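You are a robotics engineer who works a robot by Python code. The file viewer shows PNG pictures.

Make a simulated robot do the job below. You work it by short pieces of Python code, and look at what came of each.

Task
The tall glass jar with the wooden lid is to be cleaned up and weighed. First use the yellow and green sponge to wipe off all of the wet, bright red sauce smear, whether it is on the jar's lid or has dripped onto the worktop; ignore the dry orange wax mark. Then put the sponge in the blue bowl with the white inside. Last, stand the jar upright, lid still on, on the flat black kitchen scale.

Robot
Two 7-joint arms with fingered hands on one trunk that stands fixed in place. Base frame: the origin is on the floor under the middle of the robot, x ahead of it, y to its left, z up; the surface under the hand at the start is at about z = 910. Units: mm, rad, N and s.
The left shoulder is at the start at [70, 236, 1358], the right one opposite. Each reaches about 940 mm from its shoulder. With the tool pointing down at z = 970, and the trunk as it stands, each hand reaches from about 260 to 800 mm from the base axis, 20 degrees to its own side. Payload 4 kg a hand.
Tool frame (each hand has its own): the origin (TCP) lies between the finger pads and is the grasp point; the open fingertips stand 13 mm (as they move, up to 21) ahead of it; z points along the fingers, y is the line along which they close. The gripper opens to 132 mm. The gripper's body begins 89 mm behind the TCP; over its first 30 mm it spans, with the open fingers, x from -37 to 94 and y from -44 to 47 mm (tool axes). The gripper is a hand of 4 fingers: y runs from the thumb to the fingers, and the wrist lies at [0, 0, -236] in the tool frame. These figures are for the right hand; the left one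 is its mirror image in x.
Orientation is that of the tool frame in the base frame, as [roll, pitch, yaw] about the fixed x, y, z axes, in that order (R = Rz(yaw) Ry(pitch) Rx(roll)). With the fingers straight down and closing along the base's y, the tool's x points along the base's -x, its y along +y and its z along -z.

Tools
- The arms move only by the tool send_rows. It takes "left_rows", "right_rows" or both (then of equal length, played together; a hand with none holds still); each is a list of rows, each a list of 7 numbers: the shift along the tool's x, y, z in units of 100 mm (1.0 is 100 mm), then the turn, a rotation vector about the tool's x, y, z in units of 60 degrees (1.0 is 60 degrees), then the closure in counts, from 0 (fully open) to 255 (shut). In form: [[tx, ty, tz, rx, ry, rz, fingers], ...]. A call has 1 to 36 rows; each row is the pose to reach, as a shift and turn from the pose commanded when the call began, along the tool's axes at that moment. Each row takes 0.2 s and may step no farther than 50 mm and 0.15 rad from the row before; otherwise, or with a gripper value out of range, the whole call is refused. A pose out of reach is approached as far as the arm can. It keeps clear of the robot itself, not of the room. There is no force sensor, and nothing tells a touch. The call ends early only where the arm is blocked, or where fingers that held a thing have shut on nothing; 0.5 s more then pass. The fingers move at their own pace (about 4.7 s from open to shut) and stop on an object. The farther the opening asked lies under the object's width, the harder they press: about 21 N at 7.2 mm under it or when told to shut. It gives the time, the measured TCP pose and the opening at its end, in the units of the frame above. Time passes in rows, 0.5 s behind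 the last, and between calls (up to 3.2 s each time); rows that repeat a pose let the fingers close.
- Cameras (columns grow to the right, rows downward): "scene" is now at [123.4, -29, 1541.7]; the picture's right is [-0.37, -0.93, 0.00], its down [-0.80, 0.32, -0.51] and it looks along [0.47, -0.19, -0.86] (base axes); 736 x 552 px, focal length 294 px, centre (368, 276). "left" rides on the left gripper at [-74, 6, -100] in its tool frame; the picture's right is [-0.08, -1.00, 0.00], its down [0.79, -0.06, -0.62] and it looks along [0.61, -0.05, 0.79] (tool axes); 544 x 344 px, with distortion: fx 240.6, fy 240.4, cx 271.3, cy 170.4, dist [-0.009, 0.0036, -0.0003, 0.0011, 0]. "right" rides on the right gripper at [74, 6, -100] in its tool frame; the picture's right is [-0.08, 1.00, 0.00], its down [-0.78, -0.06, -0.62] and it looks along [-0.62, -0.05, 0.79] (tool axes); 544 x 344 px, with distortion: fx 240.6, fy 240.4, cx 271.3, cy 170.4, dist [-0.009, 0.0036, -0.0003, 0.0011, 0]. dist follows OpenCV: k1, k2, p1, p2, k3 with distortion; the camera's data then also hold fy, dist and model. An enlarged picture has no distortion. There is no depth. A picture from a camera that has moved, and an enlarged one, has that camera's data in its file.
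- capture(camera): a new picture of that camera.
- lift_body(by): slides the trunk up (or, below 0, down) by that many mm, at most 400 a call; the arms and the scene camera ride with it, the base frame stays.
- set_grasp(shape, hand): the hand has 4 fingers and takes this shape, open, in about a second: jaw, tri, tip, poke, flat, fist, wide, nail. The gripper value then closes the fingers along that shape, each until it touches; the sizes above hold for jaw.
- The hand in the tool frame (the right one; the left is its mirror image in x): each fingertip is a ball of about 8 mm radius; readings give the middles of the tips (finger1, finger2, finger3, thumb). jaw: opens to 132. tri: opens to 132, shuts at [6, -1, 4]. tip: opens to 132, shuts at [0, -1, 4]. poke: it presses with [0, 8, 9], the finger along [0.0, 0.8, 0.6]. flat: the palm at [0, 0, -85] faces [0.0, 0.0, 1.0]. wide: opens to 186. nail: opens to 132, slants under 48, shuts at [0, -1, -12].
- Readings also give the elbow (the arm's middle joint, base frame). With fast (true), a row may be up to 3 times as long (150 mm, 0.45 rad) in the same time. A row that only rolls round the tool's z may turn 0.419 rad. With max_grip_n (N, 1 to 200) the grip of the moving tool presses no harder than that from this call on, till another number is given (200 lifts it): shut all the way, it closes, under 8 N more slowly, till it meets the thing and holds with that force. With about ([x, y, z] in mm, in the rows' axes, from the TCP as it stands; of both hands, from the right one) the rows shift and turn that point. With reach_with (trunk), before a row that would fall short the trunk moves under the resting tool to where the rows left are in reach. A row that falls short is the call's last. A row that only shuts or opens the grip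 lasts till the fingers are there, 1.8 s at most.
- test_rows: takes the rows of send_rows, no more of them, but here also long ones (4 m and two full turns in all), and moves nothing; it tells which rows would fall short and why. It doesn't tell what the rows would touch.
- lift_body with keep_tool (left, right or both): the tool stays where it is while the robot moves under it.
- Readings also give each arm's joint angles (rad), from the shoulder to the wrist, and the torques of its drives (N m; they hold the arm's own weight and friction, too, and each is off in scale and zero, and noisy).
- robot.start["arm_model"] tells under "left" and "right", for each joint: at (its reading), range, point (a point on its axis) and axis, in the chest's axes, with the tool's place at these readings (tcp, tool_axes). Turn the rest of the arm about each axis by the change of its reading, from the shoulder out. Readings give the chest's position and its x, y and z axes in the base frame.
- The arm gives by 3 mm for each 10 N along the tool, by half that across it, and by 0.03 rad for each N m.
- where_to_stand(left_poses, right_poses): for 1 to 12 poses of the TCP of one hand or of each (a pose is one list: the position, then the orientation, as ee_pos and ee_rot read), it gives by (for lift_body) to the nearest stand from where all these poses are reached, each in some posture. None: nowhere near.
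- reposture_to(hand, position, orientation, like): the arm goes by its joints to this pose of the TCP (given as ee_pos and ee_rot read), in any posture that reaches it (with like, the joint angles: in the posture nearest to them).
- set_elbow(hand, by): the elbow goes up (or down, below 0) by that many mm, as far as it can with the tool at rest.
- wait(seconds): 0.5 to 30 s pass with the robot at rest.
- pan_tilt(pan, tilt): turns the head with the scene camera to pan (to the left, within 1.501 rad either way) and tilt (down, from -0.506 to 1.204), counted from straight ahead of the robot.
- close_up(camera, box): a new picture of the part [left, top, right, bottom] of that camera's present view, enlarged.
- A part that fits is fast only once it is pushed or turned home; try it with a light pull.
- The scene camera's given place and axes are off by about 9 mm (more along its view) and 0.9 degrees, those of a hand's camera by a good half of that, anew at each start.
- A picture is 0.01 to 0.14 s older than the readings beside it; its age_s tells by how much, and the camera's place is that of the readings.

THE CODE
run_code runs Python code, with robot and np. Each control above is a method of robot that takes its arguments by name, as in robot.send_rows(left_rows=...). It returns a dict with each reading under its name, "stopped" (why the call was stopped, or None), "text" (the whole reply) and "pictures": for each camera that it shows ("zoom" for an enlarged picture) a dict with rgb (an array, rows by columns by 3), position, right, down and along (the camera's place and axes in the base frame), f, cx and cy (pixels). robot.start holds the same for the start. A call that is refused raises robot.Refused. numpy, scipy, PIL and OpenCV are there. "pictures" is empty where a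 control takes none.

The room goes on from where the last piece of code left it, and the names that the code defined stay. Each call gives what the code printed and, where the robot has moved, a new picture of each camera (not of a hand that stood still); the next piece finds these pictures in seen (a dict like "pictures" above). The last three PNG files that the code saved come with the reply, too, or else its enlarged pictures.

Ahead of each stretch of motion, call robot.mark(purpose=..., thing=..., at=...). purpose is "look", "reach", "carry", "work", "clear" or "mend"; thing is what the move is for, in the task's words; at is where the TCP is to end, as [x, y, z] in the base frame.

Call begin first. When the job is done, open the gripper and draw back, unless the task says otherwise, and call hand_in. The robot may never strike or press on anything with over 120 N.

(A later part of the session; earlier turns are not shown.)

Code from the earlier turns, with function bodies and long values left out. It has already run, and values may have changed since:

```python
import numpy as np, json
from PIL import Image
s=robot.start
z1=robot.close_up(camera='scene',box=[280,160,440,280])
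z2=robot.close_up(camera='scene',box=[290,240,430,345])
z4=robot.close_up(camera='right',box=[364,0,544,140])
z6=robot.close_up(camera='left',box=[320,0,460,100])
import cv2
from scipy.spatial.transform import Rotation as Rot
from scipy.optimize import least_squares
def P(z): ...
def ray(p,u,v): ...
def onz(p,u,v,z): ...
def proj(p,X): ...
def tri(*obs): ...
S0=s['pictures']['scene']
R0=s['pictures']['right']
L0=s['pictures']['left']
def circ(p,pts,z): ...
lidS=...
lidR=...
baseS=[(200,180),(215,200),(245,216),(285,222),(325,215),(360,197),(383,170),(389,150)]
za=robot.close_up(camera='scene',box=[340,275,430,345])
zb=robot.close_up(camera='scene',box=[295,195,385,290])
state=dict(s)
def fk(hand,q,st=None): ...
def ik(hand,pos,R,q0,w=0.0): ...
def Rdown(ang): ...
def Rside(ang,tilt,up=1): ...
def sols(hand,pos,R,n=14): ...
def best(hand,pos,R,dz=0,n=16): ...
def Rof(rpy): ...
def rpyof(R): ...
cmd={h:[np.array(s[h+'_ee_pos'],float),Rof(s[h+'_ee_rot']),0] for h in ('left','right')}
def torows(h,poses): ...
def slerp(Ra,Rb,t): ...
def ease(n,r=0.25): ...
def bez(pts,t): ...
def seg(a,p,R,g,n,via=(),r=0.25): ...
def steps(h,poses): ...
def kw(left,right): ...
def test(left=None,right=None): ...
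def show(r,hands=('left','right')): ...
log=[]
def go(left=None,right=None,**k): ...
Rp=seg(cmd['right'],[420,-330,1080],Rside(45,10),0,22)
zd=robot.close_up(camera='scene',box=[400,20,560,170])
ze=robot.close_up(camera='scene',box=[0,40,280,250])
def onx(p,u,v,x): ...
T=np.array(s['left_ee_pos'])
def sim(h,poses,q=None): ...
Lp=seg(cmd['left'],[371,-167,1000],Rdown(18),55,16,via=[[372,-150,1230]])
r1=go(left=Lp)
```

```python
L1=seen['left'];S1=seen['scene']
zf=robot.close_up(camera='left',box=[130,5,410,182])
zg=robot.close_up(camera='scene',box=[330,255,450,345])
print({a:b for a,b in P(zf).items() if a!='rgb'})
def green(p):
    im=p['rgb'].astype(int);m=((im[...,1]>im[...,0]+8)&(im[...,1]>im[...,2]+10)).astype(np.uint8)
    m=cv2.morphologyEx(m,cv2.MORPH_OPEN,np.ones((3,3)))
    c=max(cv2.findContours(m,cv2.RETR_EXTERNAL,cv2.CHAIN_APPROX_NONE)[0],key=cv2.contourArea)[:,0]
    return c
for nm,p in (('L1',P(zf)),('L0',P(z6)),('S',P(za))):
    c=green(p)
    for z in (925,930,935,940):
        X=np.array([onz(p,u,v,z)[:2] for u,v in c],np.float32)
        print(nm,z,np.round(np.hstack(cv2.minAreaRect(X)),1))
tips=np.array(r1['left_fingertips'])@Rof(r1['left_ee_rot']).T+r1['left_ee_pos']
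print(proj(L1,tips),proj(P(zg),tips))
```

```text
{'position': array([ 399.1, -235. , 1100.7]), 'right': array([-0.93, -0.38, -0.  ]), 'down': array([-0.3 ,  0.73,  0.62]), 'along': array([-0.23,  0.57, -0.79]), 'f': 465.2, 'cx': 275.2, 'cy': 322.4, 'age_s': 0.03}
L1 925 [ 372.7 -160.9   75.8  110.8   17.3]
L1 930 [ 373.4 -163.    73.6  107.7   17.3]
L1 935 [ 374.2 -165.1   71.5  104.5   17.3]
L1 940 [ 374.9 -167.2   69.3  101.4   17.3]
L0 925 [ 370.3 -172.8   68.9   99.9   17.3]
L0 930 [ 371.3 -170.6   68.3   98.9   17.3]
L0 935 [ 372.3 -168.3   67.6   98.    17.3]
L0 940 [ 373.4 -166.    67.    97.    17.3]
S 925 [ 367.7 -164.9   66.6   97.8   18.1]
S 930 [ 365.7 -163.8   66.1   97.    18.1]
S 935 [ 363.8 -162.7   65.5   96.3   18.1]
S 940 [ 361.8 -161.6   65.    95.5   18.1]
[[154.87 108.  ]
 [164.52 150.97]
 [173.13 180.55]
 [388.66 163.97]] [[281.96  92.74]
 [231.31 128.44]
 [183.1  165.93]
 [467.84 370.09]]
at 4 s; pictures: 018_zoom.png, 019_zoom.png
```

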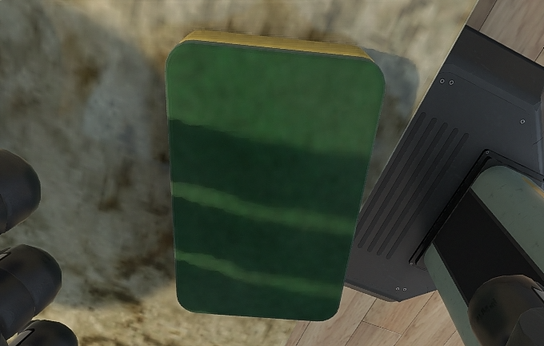

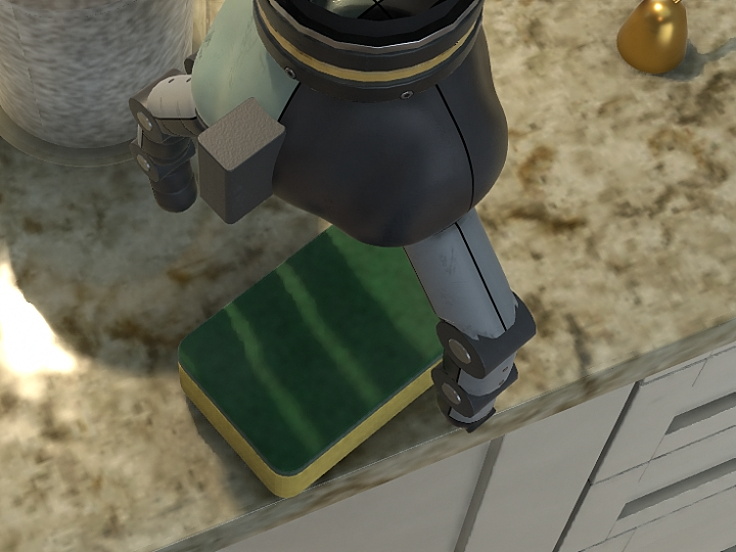

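```python
def save(name,im): Image.fromarray(np.ascontiguousarray(im).astype(np.uint8)).save(name)
def tipsw(r,h): return np.array(r[h+'_fingertips'])@Rof(r[h+'_ee_rot']).T+r[h+'_ee_pos']
def overlay(p,X,rad,k=3,gain=1.8):
    im=cv2.resize(np.clip(p['rgb']*gain,0,255).astype(np.uint8),None,fx=k,fy=k,interpolation=cv2.INTER_CUBIC)
    for x,uv in zip(X,proj(p,X)):
        d=(x-p['position'])@p['along'];cv2.circle(im,tuple(int(a) for a in (uv*k).round()),int(rad*p['f']/d*k),(0,255,0),1)
    return im
save('a.png',overlay(L1,tipsw(r1,'left'),8,2))
save('b.png',overlay(L0,tipsw(s,'left'),8,2))
save('c.png',overlay(R0,tipsw(s,'right'),8,2))
```

```text
at 4 s; pictures: a.png, b.png, c.png
```

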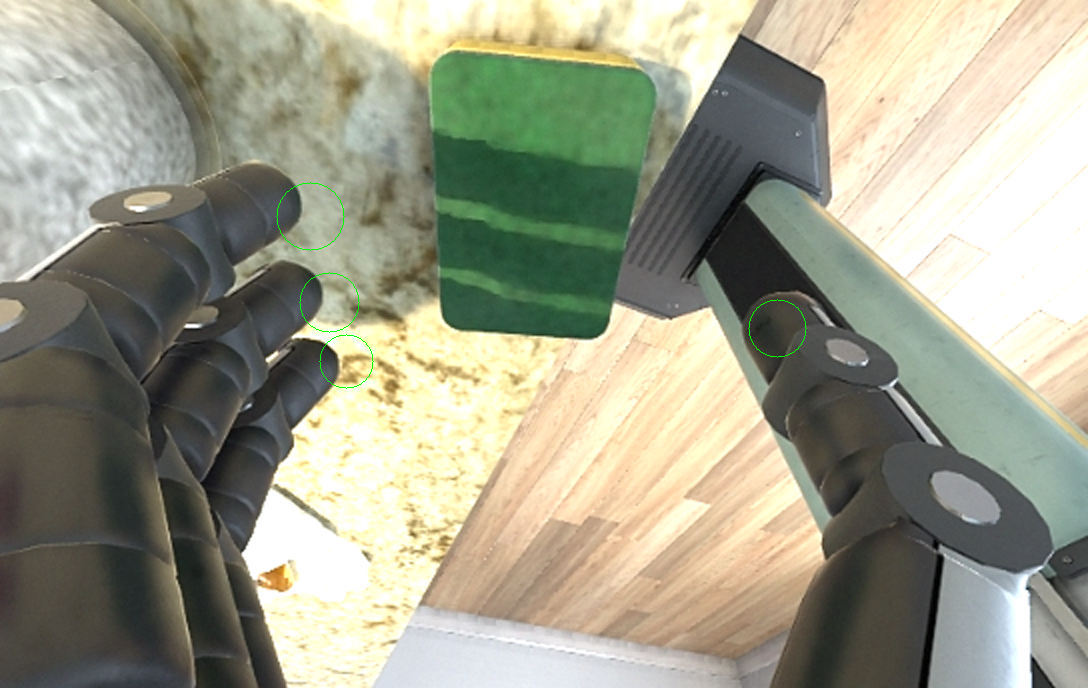

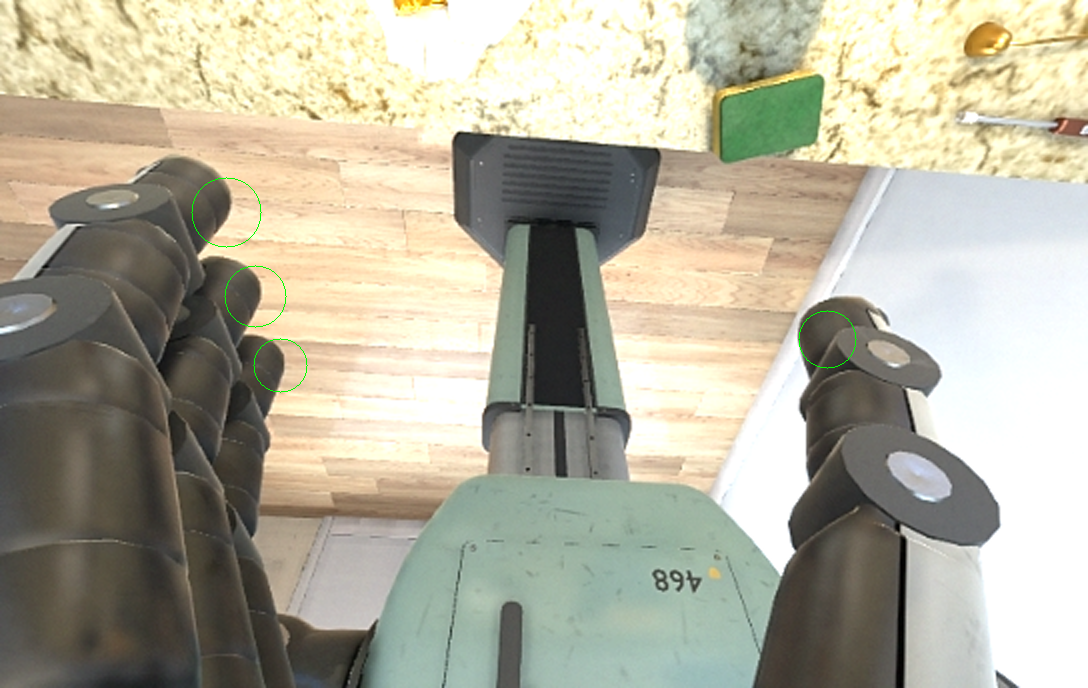

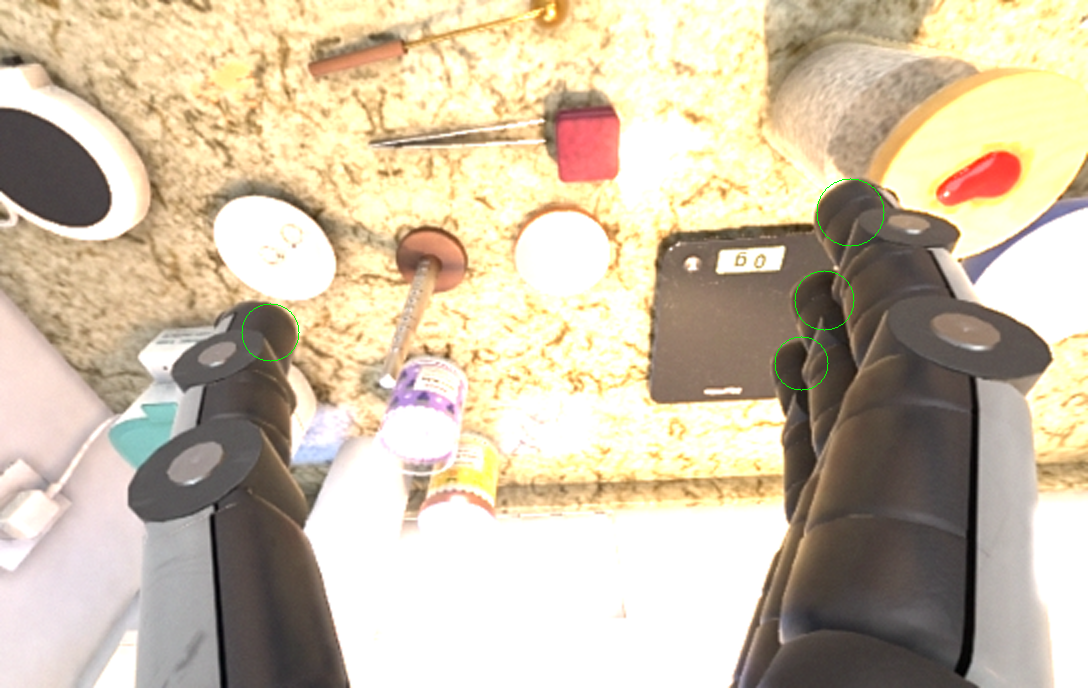

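```python
def topdown(p,z=910,x0=300,x1=900,y0=-700,y1=400,res=1.0):
    xs=np.arange(x1,x0,-res);ys=np.arange(y1,y0,-res)
    G=np.stack(np.meshgrid(xs,ys,indexing='ij'),-1);X=np.c_[G.reshape(-1,2),np.full(G.shape[0]*G.shape[1],z)]
    uv=proj(p,X)-0.5;uv[((X-p['position'])@p['along'])<5]=-100
    uv=np.clip(uv,-1000,3000).reshape(*G.shape).astype(np.float32)
    return cv2.remap(p['rgb'],uv[...,0],uv[...,1],cv2.INTER_LINEAR),X.reshape(*G.shape[:2],3)
corr={c:np.zeros(6) for c in ('scene','left','right')}
def fix(p,c,e=None):
    e=corr[c] if e is None else e
    A=np.c_[p['right'],p['down'],p['along']];B=A@Rot.from_rotvec(np.radians(e[3:])).as_matrix()
    q=dict(p);q.update(position=p['position']+A@e[:3],right=B[:,0],down=B[:,1],along=B[:,2]);return q
def matches(pa,ca,pb,cb,h=20,sr=22,step=25,th=0.72):
    A,X=topdown(fix(pa,ca));B,_=topdown(fix(pb,cb));out=[]
    def pre(I):
        g=cv2.cvtColor(I,cv2.COLOR_RGB2GRAY).astype(np.float32);return cv2.GaussianBlur(g,(0,0),1.5)-cv2.GaussianBlur(g,(0,0),6)
    a,b=pre(A),pre(B)
    for i in range(h+sr,A.shape[0]-h-sr,step):
        for j in range(h+sr,A.shape[1]-h-sr,step):
            pa_=A[i-h:i+h+1,j-h:j+h+1].astype(int);pb_=B[i-h:i+h+1,j-h:j+h+1].astype(int)
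            if pa_.sum(-1).min()<100 or pb_.sum(-1).min()<100: continue
            m=cv2.matchTemplate(b[i-h-sr:i+h+sr+1,j-h-sr:j+h+sr+1],a[i-h:i+h+1,j-h:j+h+1],cv2.TM_CCOEFF_NORMED)
            k=np.unravel_index(m.argmax(),m.shape)
            if m.max()>th: out.append((pa,ca,proj(fix(pa,ca),X[i,j])[0],pb,cb,proj(fix(pb,cb),X[i+k[0]-sr,j+k[1]-sr])[0]))
    return out
M=[]
for a in [(S0,'scene',R0,'right'),(S0,'scene',L0,'left'),(P(z2),'scene',L1,'left'),(L0,'left',L1,'left'),(P(z2),'scene',P(z6),'left'),(P(z2),'scene',P(z4),'right'),(P(z6),'left',P(zf),'left')]:
    m=matches(*a);print(len(m));M+=m
TO=[]
for X,uv in zip(tipsw(r1,'left'),[(263,199),(290,293),(310,366),(779,324)]): TO.append((L1,'left',X,np.array(uv)/2,1.5))
for X,uv in zip(tipsw(s,'left'),[(192,195),(228,289),(256,363),(830,331)]): TO.append((L0,'left',X,np.array(uv)/2,1.5))
for X,uv in zip(tipsw(s,'right'),[(847,212),(825,296),(804,364),(269,332)]): TO.append((R0,'right',X,np.array(uv)/2,1.5))
for X,uv in zip(tipsw(s,'left'),[(224,403),(218,447),(212,495),(647,333)]): TO.append((P(ze),'scene',X,np.array(uv),4))
for X,uv in zip(tipsw(s,'right'),[(194,493),(167,461),(145,434),(452,382)]): TO.append((P(zd),'scene',X,np.array(uv),4))
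for X,uv in zip(tipsw(r1,'left')[2:],[(175,192),(467,402)]): TO.append((P(zg),'scene',X,np.array(uv),5))
def calib():
    def f(x):
        E=dict(scene=x[:6],left=x[6:12],right=x[12:18]);zt=x[18];o=[]
        for p,c,X,uv,sg in TO: o+=list((proj(fix(p,c,E[c]),X)[0]-uv)/sg)
        cache={}
        def F(p,c):
            if id(p) not in cache: cache[id(p)]=fix(p,c,E[c])
            return cache[id(p)]
        for pa,ca,ua,pb,cb,ub in M: o+=list((onz(F(pa,ca),*ua,zt)-onz(F(pb,cb),*ub,zt))[:2]/2.5)
        o+=list(x[:6]/[7,7,12,.7,.7,.7])+list(x[6:12]/[4,4,7,.4,.4,.4])+list(x[12:18]/[4,4,7,.4,.4,.4])+[(zt-910)/5]
        return np.array(o)
    r=least_squares(f,np.r_[corr['scene'],corr['left'],corr['right'],910],loss='soft_l1')
    corr.update(scene=r.x[:6],left=r.x[6:12],right=r.x[12:18]);print(corr,r.x[18],np.abs(r.fun[:2*len(TO)]).max(),np.median(np.abs(r.fun[2*len(TO):]))*2.5);return r.x[18]
ZT=calib()
for nm,p in (('L1',fix(P(zf),'left')),('L0',fix(P(z6),'left')),('S',fix(P(za),'scene'))):
    c=green(p)
    for z in (935,940,945):
        X=np.array([onz(p,u+.5,v+.5,z)[:2] for u,v in c],np.float32)
        print(nm,z,np.round(np.hstack(cv2.minAreaRect(X)),1))
for z in (1080,1085,1090): print('lid',z,circ(fix(P(z1),'scene'),lidS,z),circ(fix(P(z4),'right'),lidR,z))
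print('base',circ(fix(P(z2),'scene'),baseS,ZT))
```

```text
167
78
3
43
15
8
0
{'scene': array([  3.15, -12.86,  -0.25,  -0.29,  -0.13,   0.57]), 'left': array([ 4.6 ,  1.12,  8.14,  0.07, -0.07, -0.18]), 'right': array([ 1.36, -0.79,  1.06, -0.64, -0.21, -0.48])} 911.9852858220626 4.053295089229114 0.5239472444632725
L1 935 [ 368.7 -163.8   69.   101.    17.5]
L1 940 [ 369.5 -165.9   66.9   97.8   17.5]
L1 945 [ 370.2 -168.    64.7   94.6   17.5]
L0 935 [ 368.8 -169.4   66.8   96.7   17.5]
L0 940 [ 369.9 -167.1   66.1   95.8   17.5]
L0 945 [ 370.9 -164.9   65.5   94.8   17.5]
S 935 [ 372.3 -167.5   66.1   96.8   17.5]
S 940 [ 370.3 -166.4   65.5   96.    17.5]
S 945 [ 368.3 -165.4   65.    95.2   17.5]
lid 1080 (array([ 538.42, -133.26,   51.46]), np.float64(1.4075083611405148)) (array([ 534.01, -121.81,   50.2 ]), np.float64(3.0242811645215326))
lid 1085 (array([ 534.09, -132.22,   50.91]), np.float64(1.3924862208212048)) (array([ 531.89, -126.17,   49.24]), np.float64(2.9667368839851918))
lid 1090 (array([ 529.76, -131.19,   50.36]), np.float64(1.3774640783539382)) (array([ 529.77, -130.54,   48.29]), np.float64(2.9091925986272997))
base (array([ 531.52, -131.07,   49.98]), np.float64(0.6478163892831077))
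at 4 s; pictures: none, as the robot has not moved
```

```python
robot.mark(purpose='reach',thing='yellow and green sponge',at=[372,-165.5,933])
Lp=seg(cmd['left'],[372,-165.5,933],Rdown(17.5),80,5)
Lp+=[(Lp[-1][0],Lp[-1][1],150)]
r2=go(left=Lp)
```

```text
t 7.4 stopped None chest [4.6, -3.2, 1360.8]
left [371.6, -165.3, 933.1] err [-0.4  0.2  0.1] rot err deg [ 0.01 -0.21 -0.01] w 42.0
   tips [[-22.7, 27.2, 5.3], [0.2, 28.4, 5.2], [23.2, 28.2, 5.2], [-0.2, -30.0, 2.2]]
   q [1.696, -0.361, -2.066, 1.525, -1.035, 0.134, -2.512] tau [16.73, 2.26, 6.83, 0.07, -0.01, -0.1, 0.0] elbow [382.7, 87.5, 1386.8]
right [496.8, -358.6, 1243.2] err [ 0.3 -0.2  0.2] rot err deg [ 0.07  0.   -0.  ] w 132.1
   tips [[23.7, 73.2, 4.7], [-0.7, 73.9, 4.6], [-22.9, 73.7, 5.1], [1.0, -74.9, 4.0]]
   q [-0.449, 2.428, 0.511, 1.827, -1.229, 0.689, 0.798] tau [17.86, 6.12, 4.95, -6.88, 0.14, 0.32, -0.05] elbow [212.0, -450.7, 1594.3]
at 7 s; pictures: scene, left
```

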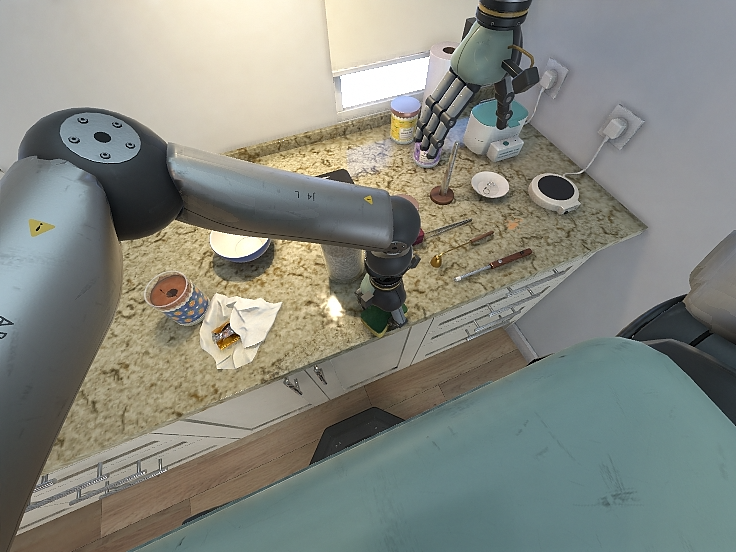

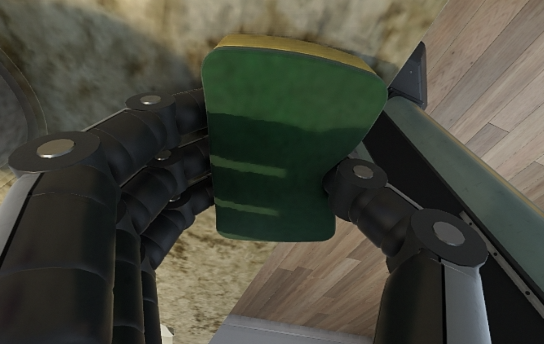

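```python
print(r2['text'])
zh=robot.close_up(camera='left',box=[120,20,460,260])
zi=robot.close_up(camera='scene',box=[330,265,440,350])
```

```text
time_s: 7.4
left_ee_pos: [371.6, -165.3, 933.1]
left_ee_rot: [3.138, 0.001, 1.876]
left_width: 42.0
left_shape: jaw
left_fingertips: [[-22.7, 27.2, 5.3], [0.2, 28.4, 5.2], [23.2, 28.2, 5.2], [-0.2, -30.0, 2.2]]
left_joint angles: [1.696, -0.361, -2.066, 1.525, -1.035, 0.134, -2.512]
left_joint torques: [16.73, 2.26, 6.83, 0.07, -0.01, -0.1, 0.0]
left_elbow: [382.7, 87.5, 1386.8]
right_ee_pos: [496.8, -358.6, 1243.2]
right_ee_rot: [3.141, -0.001, -3.141]
right_width: 132.1
right_shape: jaw
right_fingertips: [[23.7, 73.2, 4.7], [-0.7, 73.9, 4.6], [-22.9, 73.7, 5.1], [1.0, -74.9, 4.0]]
right_joint angles: [-0.449, 2.428, 0.511, 1.827, -1.229, 0.689, 0.798]
right_joint torques: [17.86, 6.12, 4.95, -6.88, 0.14, 0.32, -0.05]
right_elbow: [212.0, -450.7, 1594.3]
left joints allow a turn about the tool's z of: [0.524, -5.585]
trunk travel left (down, up): [-837.0, 103.0]
chest position: [4.6, -3.2, 1360.8]
chest axes: [[1.0, 0.0, -0.0033], [0.0, 1.0, 0.0021], [0.0033, -0.0021, 1.0]]
head pan, tilt: [-0.38, 1.031]
at 8 s; pictures: 022_zoom.png, 023_zoom.png
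```

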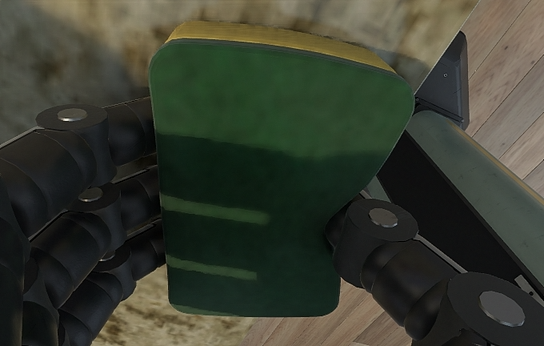

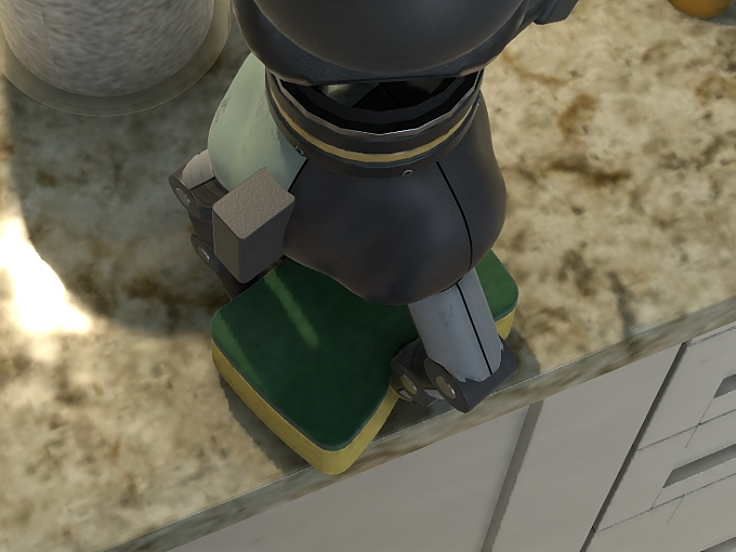

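```python
J=np.array([531.,-131.]);ZL=1089
def spheres(h,p,R,w=132):
    sx=1 if h=='right' else -1;t=w/2+8;k=45+w*.1
    L=[(sx*76,6,-102,22),(sx*50,6,-120,14),(0,15,-112,40),(0,-15,-112,36),(0,0,-150,40),(0,0,-190,42),(0,0,-236,45)]
    for x in (-23,0,23): L+=[(x,t,5,9),(x,(t+k)/2+8,-17,11),(x,k,-43,12),(x,42,-65,12)]
    L+=[(0,-t,5,9),(0,-(t+k)/2-8,-17,11),(0,-k,-43,12),(0,-42,-65,12)]
    if h=='left': L+=[(x,y,7,18) for x in (-34,0,34) for y in (-22,14)]
    L=np.array(L,float);return L[:,:3]@R.T+p,L[:,3]
def cyl(C,r,c,rad,top):
    dr=np.linalg.norm(C[:,:2]-c,axis=1)-rad;dz=C[:,2]-top
    return (np.hypot(np.maximum(dr,0),np.maximum(dz,0))-r).min()
def clear(Lp,Rp,wl=42,wr=132,jar=True):
    for i,(a,b) in enumerate(zip(Lp,Rp)):
        A,ra=spheres('left',a[0],a[1],wl);B,rb=spheres('right',b[0],b[1],wr)
        d=(np.linalg.norm(A[:,None]-B[None],axis=2)-ra[:,None]-rb[None]).min()
        print(i,np.round(a[0]),np.round(b[0]),'hands',round(d),'Ljar',round(cyl(A,ra,J,51,ZL)),'Rjar',round(cyl(B,rb,J,51,ZL)),'Rlow',round((B[:,2]-rb).min()))
RG=Rside(40,5);PG=np.r_[J,993]+10*RG[:,2]
pre=PG-105*RG[:,2]
Lp=seg(cmd['left'],[533,-129,1150],Rdown(40),150,17,via=[[372,-160,1120],[385,-120,1175]])
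Rp=seg(cmd['right'],pre,RG,0,24,via=[[490,-400,1200],[400,-290,1020]],r=0.2)
Lp+=[Lp[-1]]*(len(Rp)-len(Lp))
clear(Lp,Rp)
t=test(left=Lp,right=Rp)
sim('right',Rp)
```

```text
0 [ 372. -165.  938.] [ 496. -359. 1242.] hands 116 Ljar 50 Rjar 172 Rlow 1228
1 [ 372. -165.  953.] [ 496. -361. 1240.] hands 113 Ljar 49 Rjar 173 Rlow 1223
2 [ 372. -163.  977.] [ 495. -363. 1236.] hands 111 Ljar 48 Rjar 174 Rlow 1216
3 [ 373. -161. 1007.] [ 493. -366. 1229.] hands 115 Ljar 46 Rjar 175 Rlow 1204
4 [ 375. -157. 1040.] [ 490. -367. 1219.] hands 104 Ljar 42 Rjar 174 Rlow 1189
5 [ 379. -153. 1068.] [ 486. -367. 1206.] hands 87 Ljar 40 Rjar 170 Rlow 1171
6 [ 385. -149. 1093.] [ 481. -364. 1193.] hands 77 Ljar 38 Rjar 165 Rlow 1153
7 [ 392. -144. 1113.] [ 475. -360. 1178.] hands 74 Ljar 43 Rjar 158 Rlow 1134
8 [ 402. -140. 1129.] [ 470. -354. 1162.] hands 77 Ljar 44 Rjar 150 Rlow 1116
9 [ 416. -136. 1141.] [ 464. -347. 1146.] hands 85 Ljar 41 Rjar 141 Rlow 1098
10 [ 432. -132. 1149.] [ 458. -338. 1130.] hands 95 Ljar 39 Rjar 132 Rlow 1080
11 [ 452. -129. 1154.] [ 453. -328. 1113.] hands 101 Ljar 40 Rjar 122 Rlow 1063
12 [ 476. -128. 1156.] [ 448. -316. 1097.] hands 93 Ljar 42 Rjar 113 Rlow 1048
13 [ 499. -128. 1155.] [ 444. -304. 1081.] hands 90 Ljar 41 Rjar 104 Rlow 1034
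14 [ 517. -128. 1152.] [ 441. -291. 1066.] hands 91 Ljar 38 Rjar 96 Rlow 1021
15 [ 529. -129. 1151.] [ 439. -277. 1051.] hands 95 Ljar 37 Rjar 90 Rlow 1010
16 [ 533. -129. 1150.] [ 439. -262. 1038.] hands 98 Ljar 36 Rjar 85 Rlow 1002
17 [ 533. -129. 1150.] [ 440. -247. 1027.] hands 102 Ljar 36 Rjar 80 Rlow 995
18 [ 533. -129. 1150.] [ 442. -232. 1017.] hands 106 Ljar 36 Rjar 74 Rlow 991
19 [ 533. -129. 1150.] [ 446. -218. 1010.] hands 110 Ljar 36 Rjar 68 Rlow 988
20 [ 533. -129. 1150.] [ 451. -206. 1005.] hands 113 Ljar 36 Rjar 63 Rlow 979
21 [ 533. -129. 1150.] [ 455. -198. 1003.] hands 115 Ljar 36 Rjar 58 Rlow 973
22 [ 533. -129. 1150.] [ 458. -193. 1002.] hands 116 Ljar 36 Rjar 56 Rlow 970
23 [ 533. -129. 1150.] [ 459. -192. 1001.] hands 116 Ljar 36 Rjar 55 Rlow 969
left 24 (np.float64(33.07121091454797), 0.030764444188379373)
right 24 (np.float64(20.497913893676365), 0.1370413746423826)
every row is in reach
left fingertips at the last pose, as now bent (base frame): [[568.0, -128.0, 1144.0], [553.0, -110.0, 1144.0], [539.0, -93.0, 1144.0], [507.0, -149.0, 1145.0]]
right fingertips at the last pose, as now bent (base frame): [[511.0, -243.0, 1025.0], [510.0, -244.0, 1002.0], [508.0, -246.0, 979.0], [413.0, -131.0, 1002.0]]
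0 [ 496. -359. 1242.] [-0.46  2.43  0.51  1.81 -1.22  0.69  0.8 ] 0.0 [ 216. -454. 1593.] [ 462. -326. 1539.]
3 [ 493. -366. 1229.] [-0.49  2.34  0.5   1.75 -1.22  0.77  0.86] 0.0 [ 214. -477. 1569.] [ 471. -370. 1526.]
6 [ 481. -364. 1193.] [-0.55  2.11  0.52  1.73 -1.16  0.83  1.08] 0.0 [ 195. -527. 1510.] [ 463. -443. 1476.]
9 [ 464. -347. 1146.] [-0.63  1.83  0.55  1.8  -1.03  0.8   1.36] 0.0 [ 154. -569. 1429.] [ 425. -500. 1396.]
12 [ 448. -316. 1097.] [-0.7   1.55  0.51  1.91 -0.8   0.72  1.66] 0.0 [  96. -585. 1348.] [ 367. -525. 1296.]
15 [ 439. -277. 1051.] [-0.67  1.3   0.29  2.   -0.53  0.59  1.89] 0.0 [  41. -574. 1275.] [ 303. -510. 1193.]
18 [ 442. -232. 1017.] [-0.61  0.98  0.1   2.05 -0.39  0.41  2.  ] 0.0 [ -12. -528. 1186.] [ 248. -458. 1102.]
21 [ 455. -198. 1003.] [-0.57  0.74 -0.01  2.07 -0.29  0.27  2.05] 0.0 [ -42. -472. 1129.] [ 219. -397. 1053.]
23 [ 459. -192. 1001.] [-0.57  0.7  -0.03  2.08 -0.27  0.25  2.05] 0.0 [ -46. -460. 1119.] [ 215. -384. 1045.]
at 8 s; pictures: scene
```

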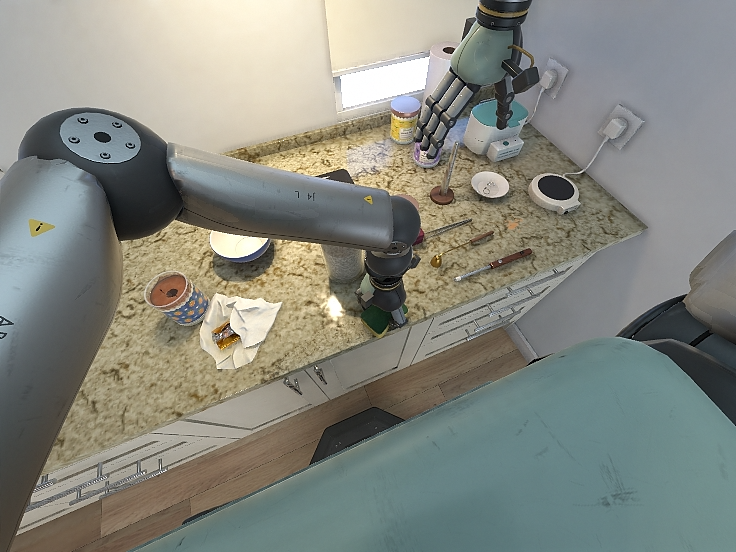

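```python
robot.mark(purpose='reach',thing='tall glass jar with the wooden lid',at=[float(v) for v in PG])
r3=go(left=Lp,right=Rp)
```

```text
t 13.7 stopped None chest [3.9, -2.8, 1356.0]
left [533.7, -127.4, 1150.5] err [0.7 1.6 0.5] rot err deg [0.02 0.06 0.  ] w 46.9
   tips [[-23.5, 29.9, 6.4], [-0.2, 30.3, 5.9], [22.8, 30.2, 6.2], [0.4, -36.3, 4.2]]
   q [2.105, -0.267, -2.051, 1.189, -1.171, 0.702, -2.541] tau [20.1, 7.34, 4.59, -3.55, 0.0, -0.08, -0.01] elbow [360.4, 117.8, 1509.7]
right [458.6, -192.9, 1002.8] err [ 0.1  -1.07  1.52] rot err deg [ 0.27 -0.04 -0.1 ] w 132.1
   tips [[23.7, 73.2, 4.7], [-0.7, 73.9, 4.6], [-22.9, 73.7, 5.1], [1.0, -74.9, 4.0]]
   q [-0.576, 0.784, -0.089, 2.105, -0.152, 0.244, 2.101] tau [3.54, 6.2, 3.79, 8.52, 1.4, 0.92, -0.06] elbow [-38.3, -478.8, 1132.2]
at 14 s; pictures: scene, right, left
```

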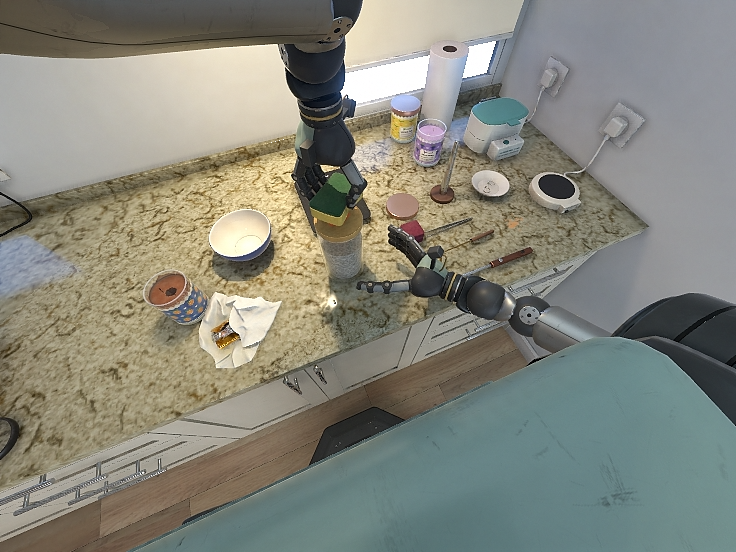

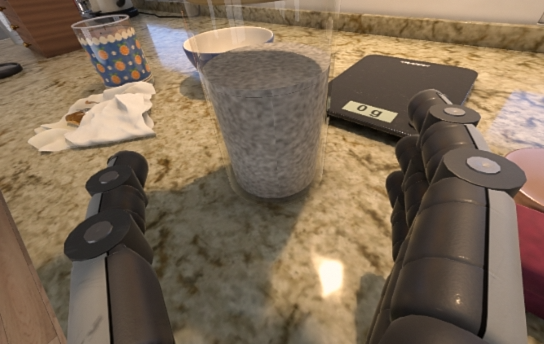

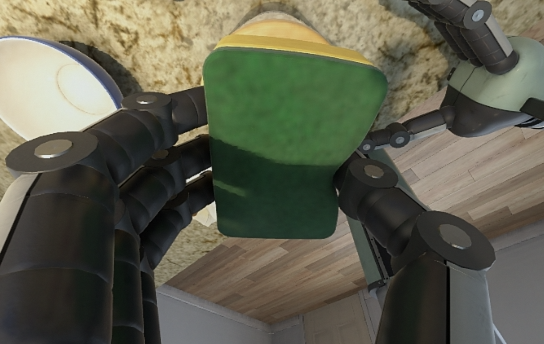

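```python
L3,R3,S3=seen['left'],seen['right'],seen['scene']
def ring(c,r,z,n=72): a=np.linspace(0,2*np.pi,n);return np.c_[c[0]+r*np.cos(a),c[1]+r*np.sin(a),np.full(n,z)]
def draw(p,curves,k=2,gain=1.2):
    im=cv2.resize(np.clip(p['rgb']*gain,0,255).astype(np.uint8),None,fx=k,fy=k,interpolation=cv2.INTER_CUBIC)
    for X in curves:
        for uv in proj(p,X):
            if np.abs(uv).max()<3000: cv2.circle(im,tuple(int(a) for a in (uv*k).round()),1,(0,255,255),-1)
    return im
save('a.png',draw(fix(R3,'right'),[ring(J,50,911),ring(J,50,980),ring(J,50,1040)]))
T=[topdown(fix(p,c),911,330,760,-330,100,1.0)[0] for p,c in ((S0,'scene'),(R0,'right'),(R3,'right'),(L3,'left'))]
save('b.png',np.vstack([np.hstack(T[:2]),np.hstack(T[2:])]))
zj=robot.close_up(camera='scene',box=[275,150,405,255])
save('c.png',P(zj)['rgb'])
```

```text
at 14 s; pictures: a.png, b.png, c.png
```

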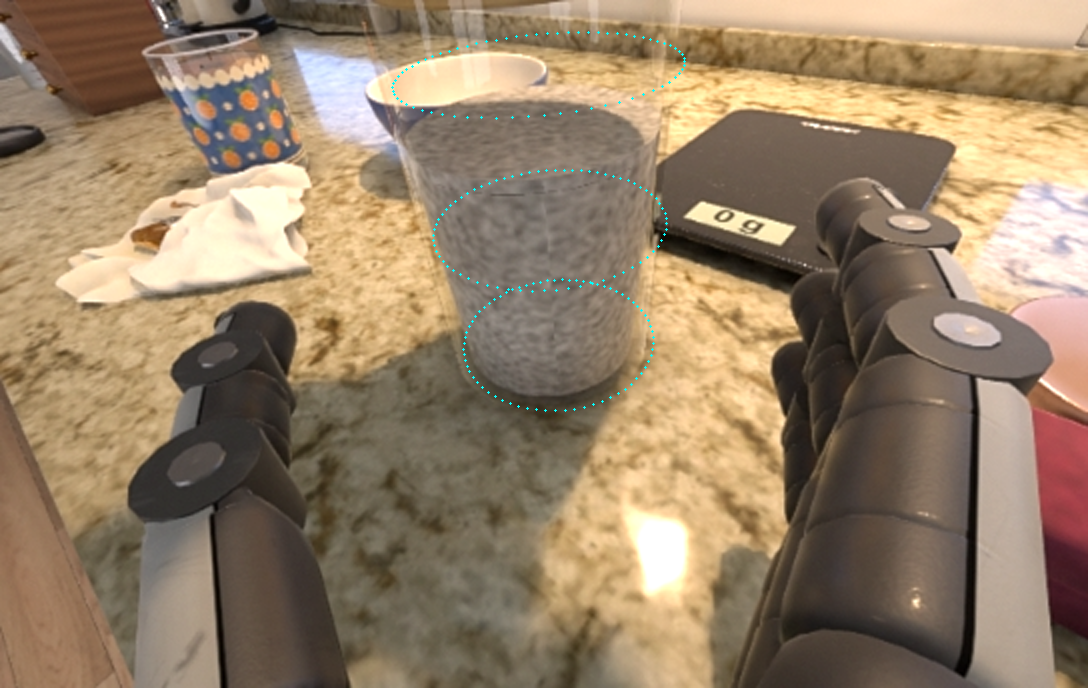

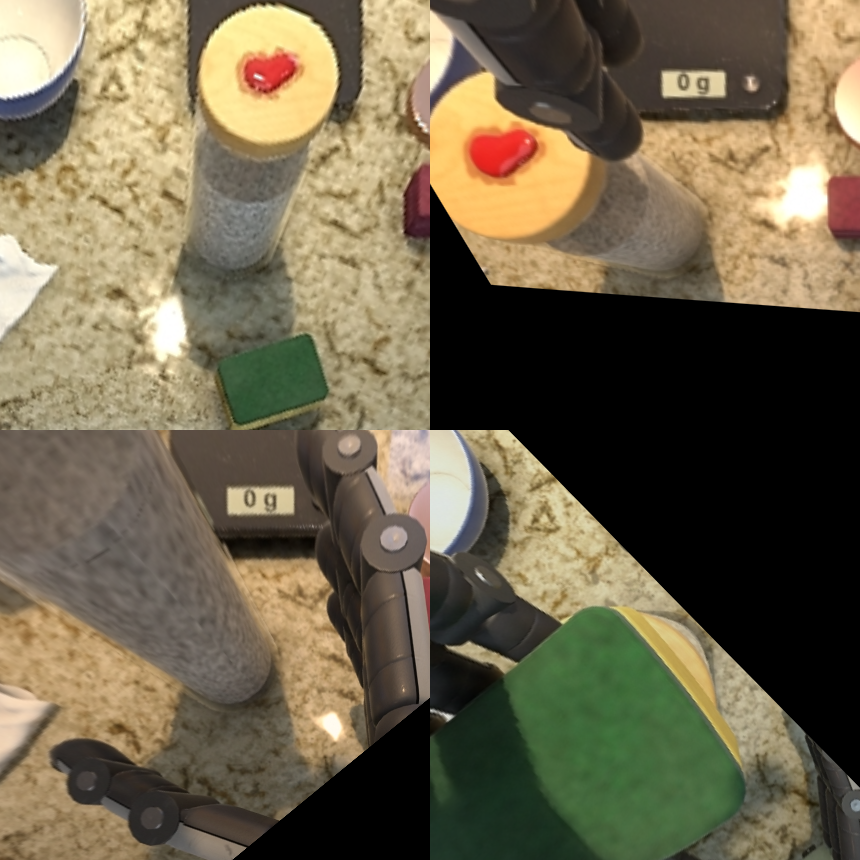

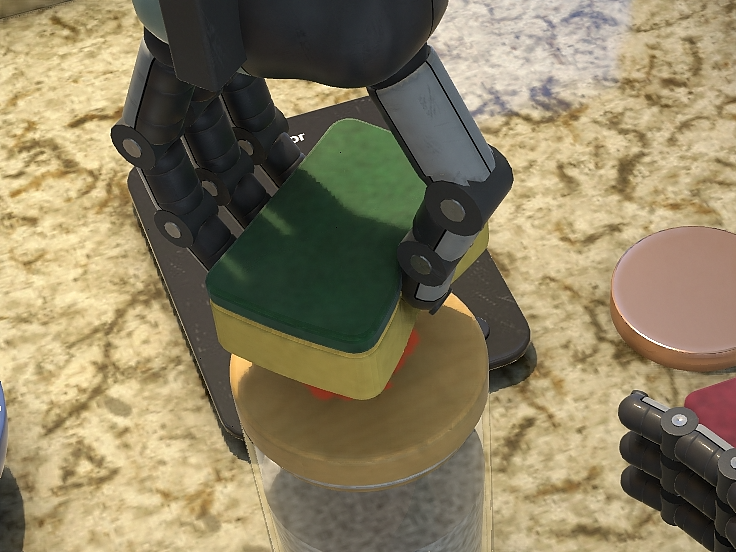

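```python
J=np.array([529.8,-129.3]);PG=np.r_[J,993]+10*RG[:,2]
robot.mark(purpose='reach',thing='tall glass jar with the wooden lid',at=[float(v) for v in PG])
Rp=seg(cmd['right'],PG,RG,0,8,r=0.35)
Rp+=[(PG,RG,255)]
r4=go(right=Rp)
```

```text
t 18.5 stopped None chest [5.7, -3.2, 1355.8]
left [533.9, -127.5, 1150.3] err [0.9 1.5 0.3] rot err deg [0.02 0.06 0.  ] w 46.9
   tips [[-23.5, 29.9, 6.4], [-0.2, 30.3, 5.9], [22.8, 30.2, 6.2], [0.4, -36.3, 4.2]]
   q [2.105, -0.267, -2.049, 1.19, -1.173, 0.702, -2.539] tau [20.0, 7.48, 4.79, -3.41, -0.01, -0.1, 0.0] elbow [360.4, 117.8, 1509.7]
right [537.3, -122.3, 992.6] err [-0.13  0.6   0.47] rot err deg [ 0.28 -0.03  0.08] w 90.9
   tips [[23.1, 53.9, 5.2], [0.3, 54.0, 5.8], [-22.5, 54.9, 4.6], [-0.1, -53.9, 4.2]]
   q [-0.22, 0.614, -0.297, 1.955, -0.234, 0.084, 2.039] tau [7.41, 4.91, 2.92, 8.41, 0.96, 1.02, -0.09] elbow [37.3, -426.1, 1067.6]
at 18 s; pictures: scene, right
```

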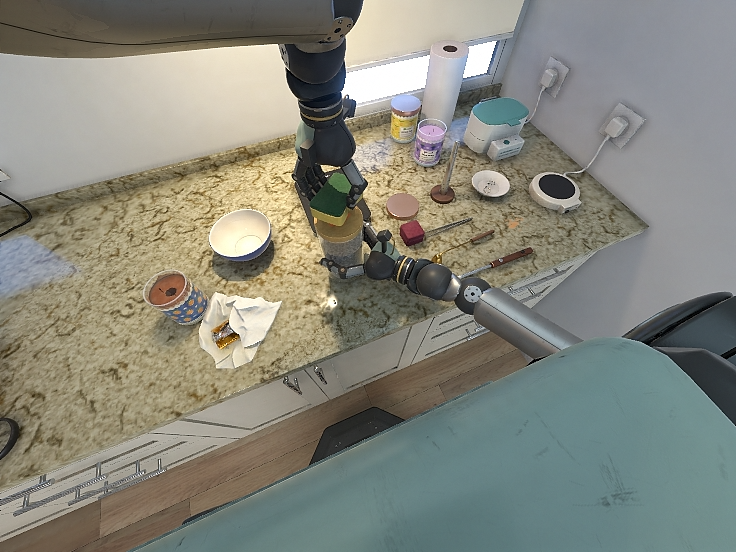

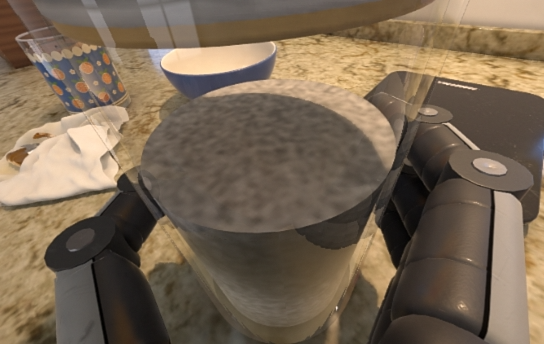

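```python
R4,S4=seen['right'],seen['scene']
zk=robot.close_up(camera='scene',box=[280,170,420,290])
pk=fix(P(zk),'scene')
save('a.png',draw(pk,[ring(J,50,1089),ring(J,50,911)],k=1))
# smear outline in start picture
pb=fix(P(zb),'scene')
sm=np.array([onz(pb,u,v,1089)[:2] for u,v in [(293,140),(305,115),(335,105),(370,91),(410,90),(427,105),(420,130),(395,170),(350,181),(310,172)]])
print(sm-circ(fix(P(z1),'scene'),lidS,1089)[0][:2])
# sponge top in tool frame from left camera
for rr,p in ((r2,P(zh)),(r3,L3)):
    p=fix(p,'left');c=green(p);Rt=Rof(rr['left_ee_rot']);T=np.array(rr['left_ee_pos'])
    X=(np.array([onz(p,u+.5,v+.5,T[2]+8.5) for u,v in c])-T)@Rt
    print(X.min(0),X.max(0))
pj=fix(P(zj),'scene');l3=fix(L3,'left')
for a,b in [((207,283),(219,236)),((372,343),(334,238)),((343,119),(208,52))]:
    X,e=tri((pj,*a),(l3,*b));print(X,e)
print(proj(pj,tipsw(r3,'left')))
```

```text
[[  9.33  22.44]
 [ 18.76  14.85]
 [ 19.13   3.47]
 [ 20.61 -10.3 ]
 [ 15.54 -23.72]
 [  6.51 -26.85]
 [ -3.51 -20.47]
 [-17.3   -6.08]
 [-15.95  10.01]
 [ -6.8   21.53]]
[-49.99 -43.56  -8.62] [ 6.47 22.84 -8.38]
[-50.36 -44.52  -8.56] [49.75 21.61 -8.43]
[ 519.76  -80.02 1162.27] [np.float64(0.4), np.float64(0.4)]
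[ 472.8  -123.17 1161.89] [np.float64(0.3), np.float64(0.3)]
[ 580.12 -150.94 1159.73] [np.float64(1.4), np.float64(1.4)]
[[294.92 186.45]
 [259.81 225.35]
 [225.35 267.31]
 [418.45 285.28]]
at 18 s; pictures: a.png
```

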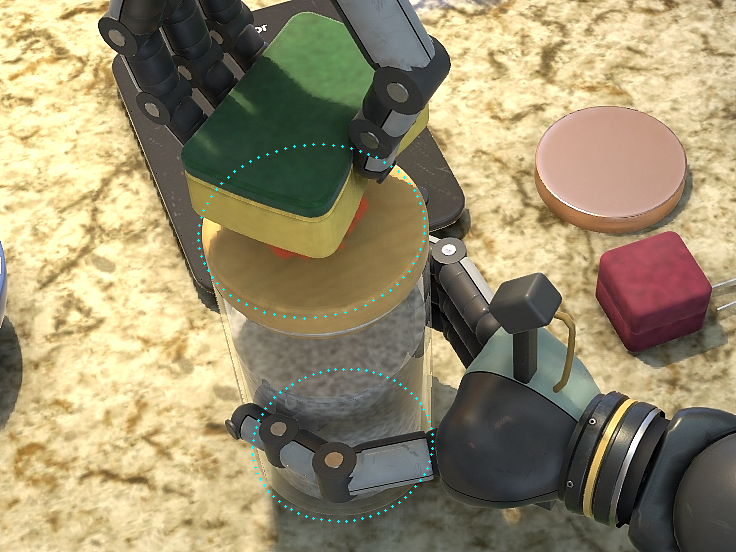

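```python
RW=Rdown(40);W0=np.r_[J,0]+11*RW[:,1]-2*RW[:,0]+[-0.5,-1,1107]
robot.mark(purpose='work',thing="red sauce smear on the jar's lid",at=[float(v) for v in W0])
Lp=seg(cmd['left'],W0,RW,150,6,r=0.45)
r5=go(left=Lp)
zl=robot.close_up(camera='scene',box=[290,170,400,260])
```

```text
t 20.1 stopped None chest [5.2, -3.0, 1355.9]
left [537.6, -123.6, 1109.7] err [-1.41  1.16  2.7 ] rot err deg [ 0.14 -0.08  0.18] w 47.1
   tips [[-23.3, 29.3, 5.7], [-0.2, 30.3, 5.9], [22.8, 30.2, 6.2], [0.4, -36.3, 4.2]]
   q [2.03, -0.264, -2.08, 1.199, -1.126, 0.632, -2.52] tau [18.01, 5.34, 3.88, -2.66, -0.02, -0.09, -0.03] elbow [369.8, 117.0, 1488.2]
right [537.2, -122.2, 992.6] err [-0.23  0.7   0.47] rot err deg [ 0.28 -0.03  0.08] w 90.9
   tips [[23.1, 53.9, 5.2], [0.3, 54.0, 5.8], [-22.5, 54.9, 4.6], [0.1, -52.9, 5.3]]
   q [-0.22, 0.614, -0.297, 1.953, -0.234, 0.084, 2.039] tau [6.39, 4.64, 3.28, 8.67, 0.94, 1.05, -0.01] elbow [37.3, -426.1, 1067.6]
at 20 s; pictures: scene, left, 033_zoom.png
```

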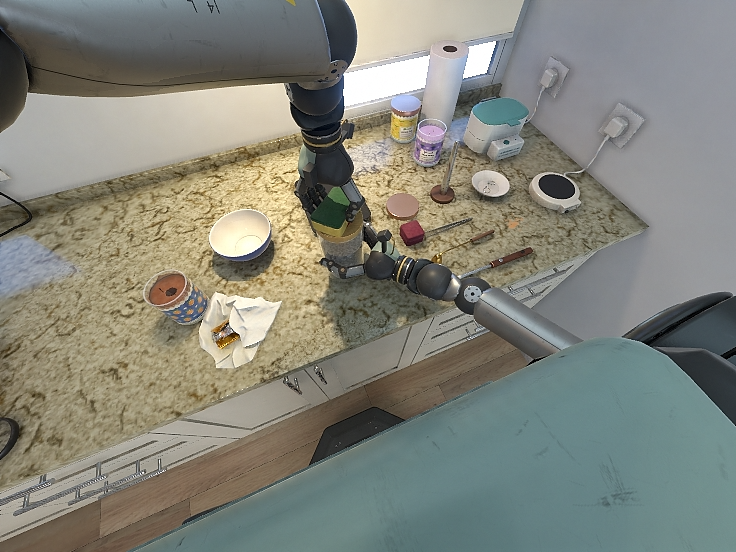

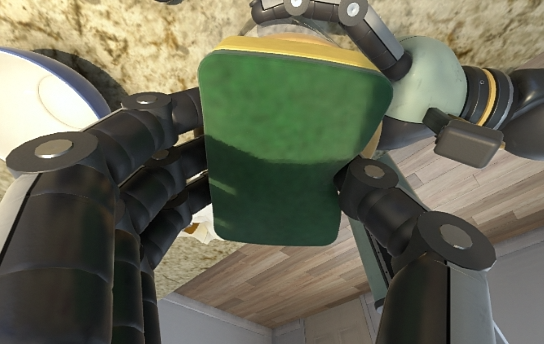

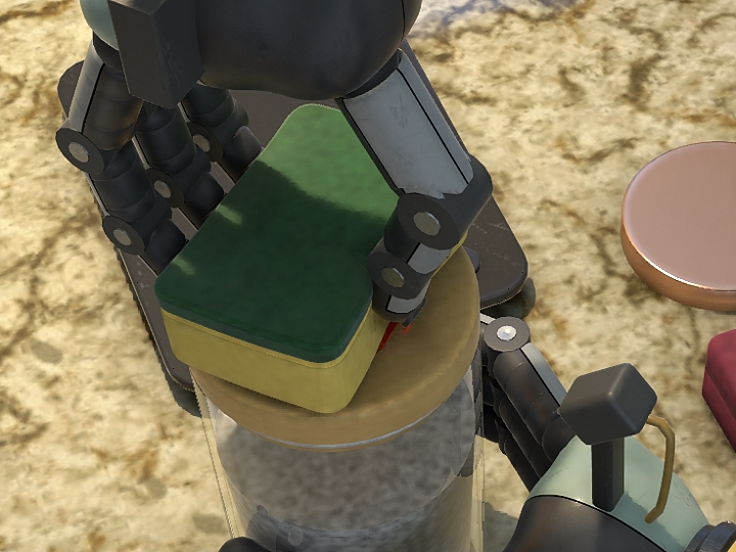

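```python
robot.mark(purpose='work',thing="red sauce smear on the jar's lid",at=[float(v) for v in W0])
Lp=[]
for i in range(1,34):
    a=2*np.pi*i/11
    Lp.append((W0+RW[:,0]*25*np.sin(a)+RW[:,1]*(-5+10*np.cos(a))+[0,0,-0.5],RW,150))
r6=go(left=Lp)
zm=robot.close_up(camera='scene',box=[290,170,400,260])
```

```text
t 27.2 stopped None chest [5.4, -3.2, 1355.8]
left [542.8, -122.6, 1107.9] err [-0.04 -1.05  1.4 ] rot err deg [-0.32 -0.15  0.  ] w 46.7
   tips [[-23.3, 29.3, 5.7], [0.4, 29.3, 5.9], [23.4, 28.9, 5.2], [0.0, -36.9, 4.2]]
   q [2.033, -0.262, -2.098, 1.196, -1.105, 0.641, -2.52] tau [18.11, 5.33, 3.57, -2.21, -0.82, 0.31, 0.0] elbow [371.3, 117.5, 1489.4]
right [536.3, -122.0, 992.9] err [-1.13  0.9   0.77] rot err deg [ 0.15 -0.06 -0.09] w 90.3
   tips [[23.1, 53.9, 5.2], [0.3, 54.0, 5.8], [-22.5, 54.9, 4.6], [0.1, -52.9, 5.3]]
   q [-0.223, 0.613, -0.297, 1.958, -0.23, 0.08, 2.035] tau [7.63, 4.55, 3.63, 8.66, 1.6, 1.17, -0.07] elbow [35.0, -428.6, 1066.4]
at 27 s; pictures: scene, left, 036_zoom.png
```

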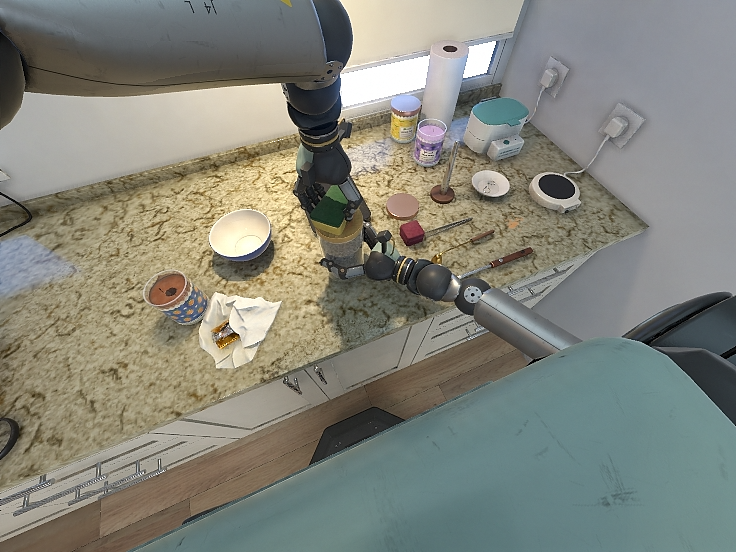

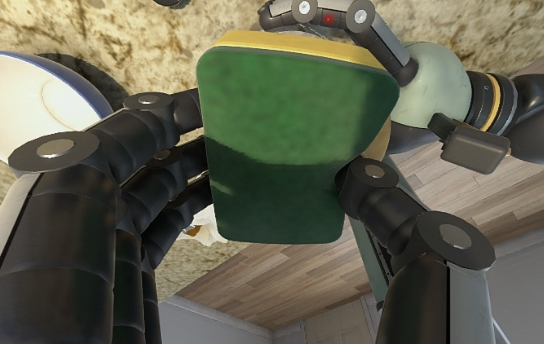

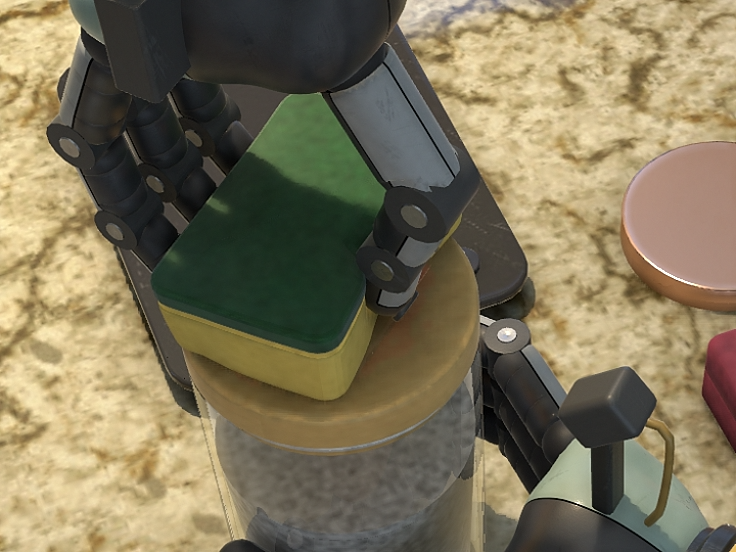

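```python
L6=seen['left']
zn=robot.close_up(camera='left',box=[250,0,400,95])
zo=robot.close_up(camera='scene',box=[325,205,395,265])
zp=robot.close_up(camera='right',box=[272,60,544,300])
```

```text
at 27 s; pictures: 038_zoom.png, 039_zoom.png, 040_zoom.png
```

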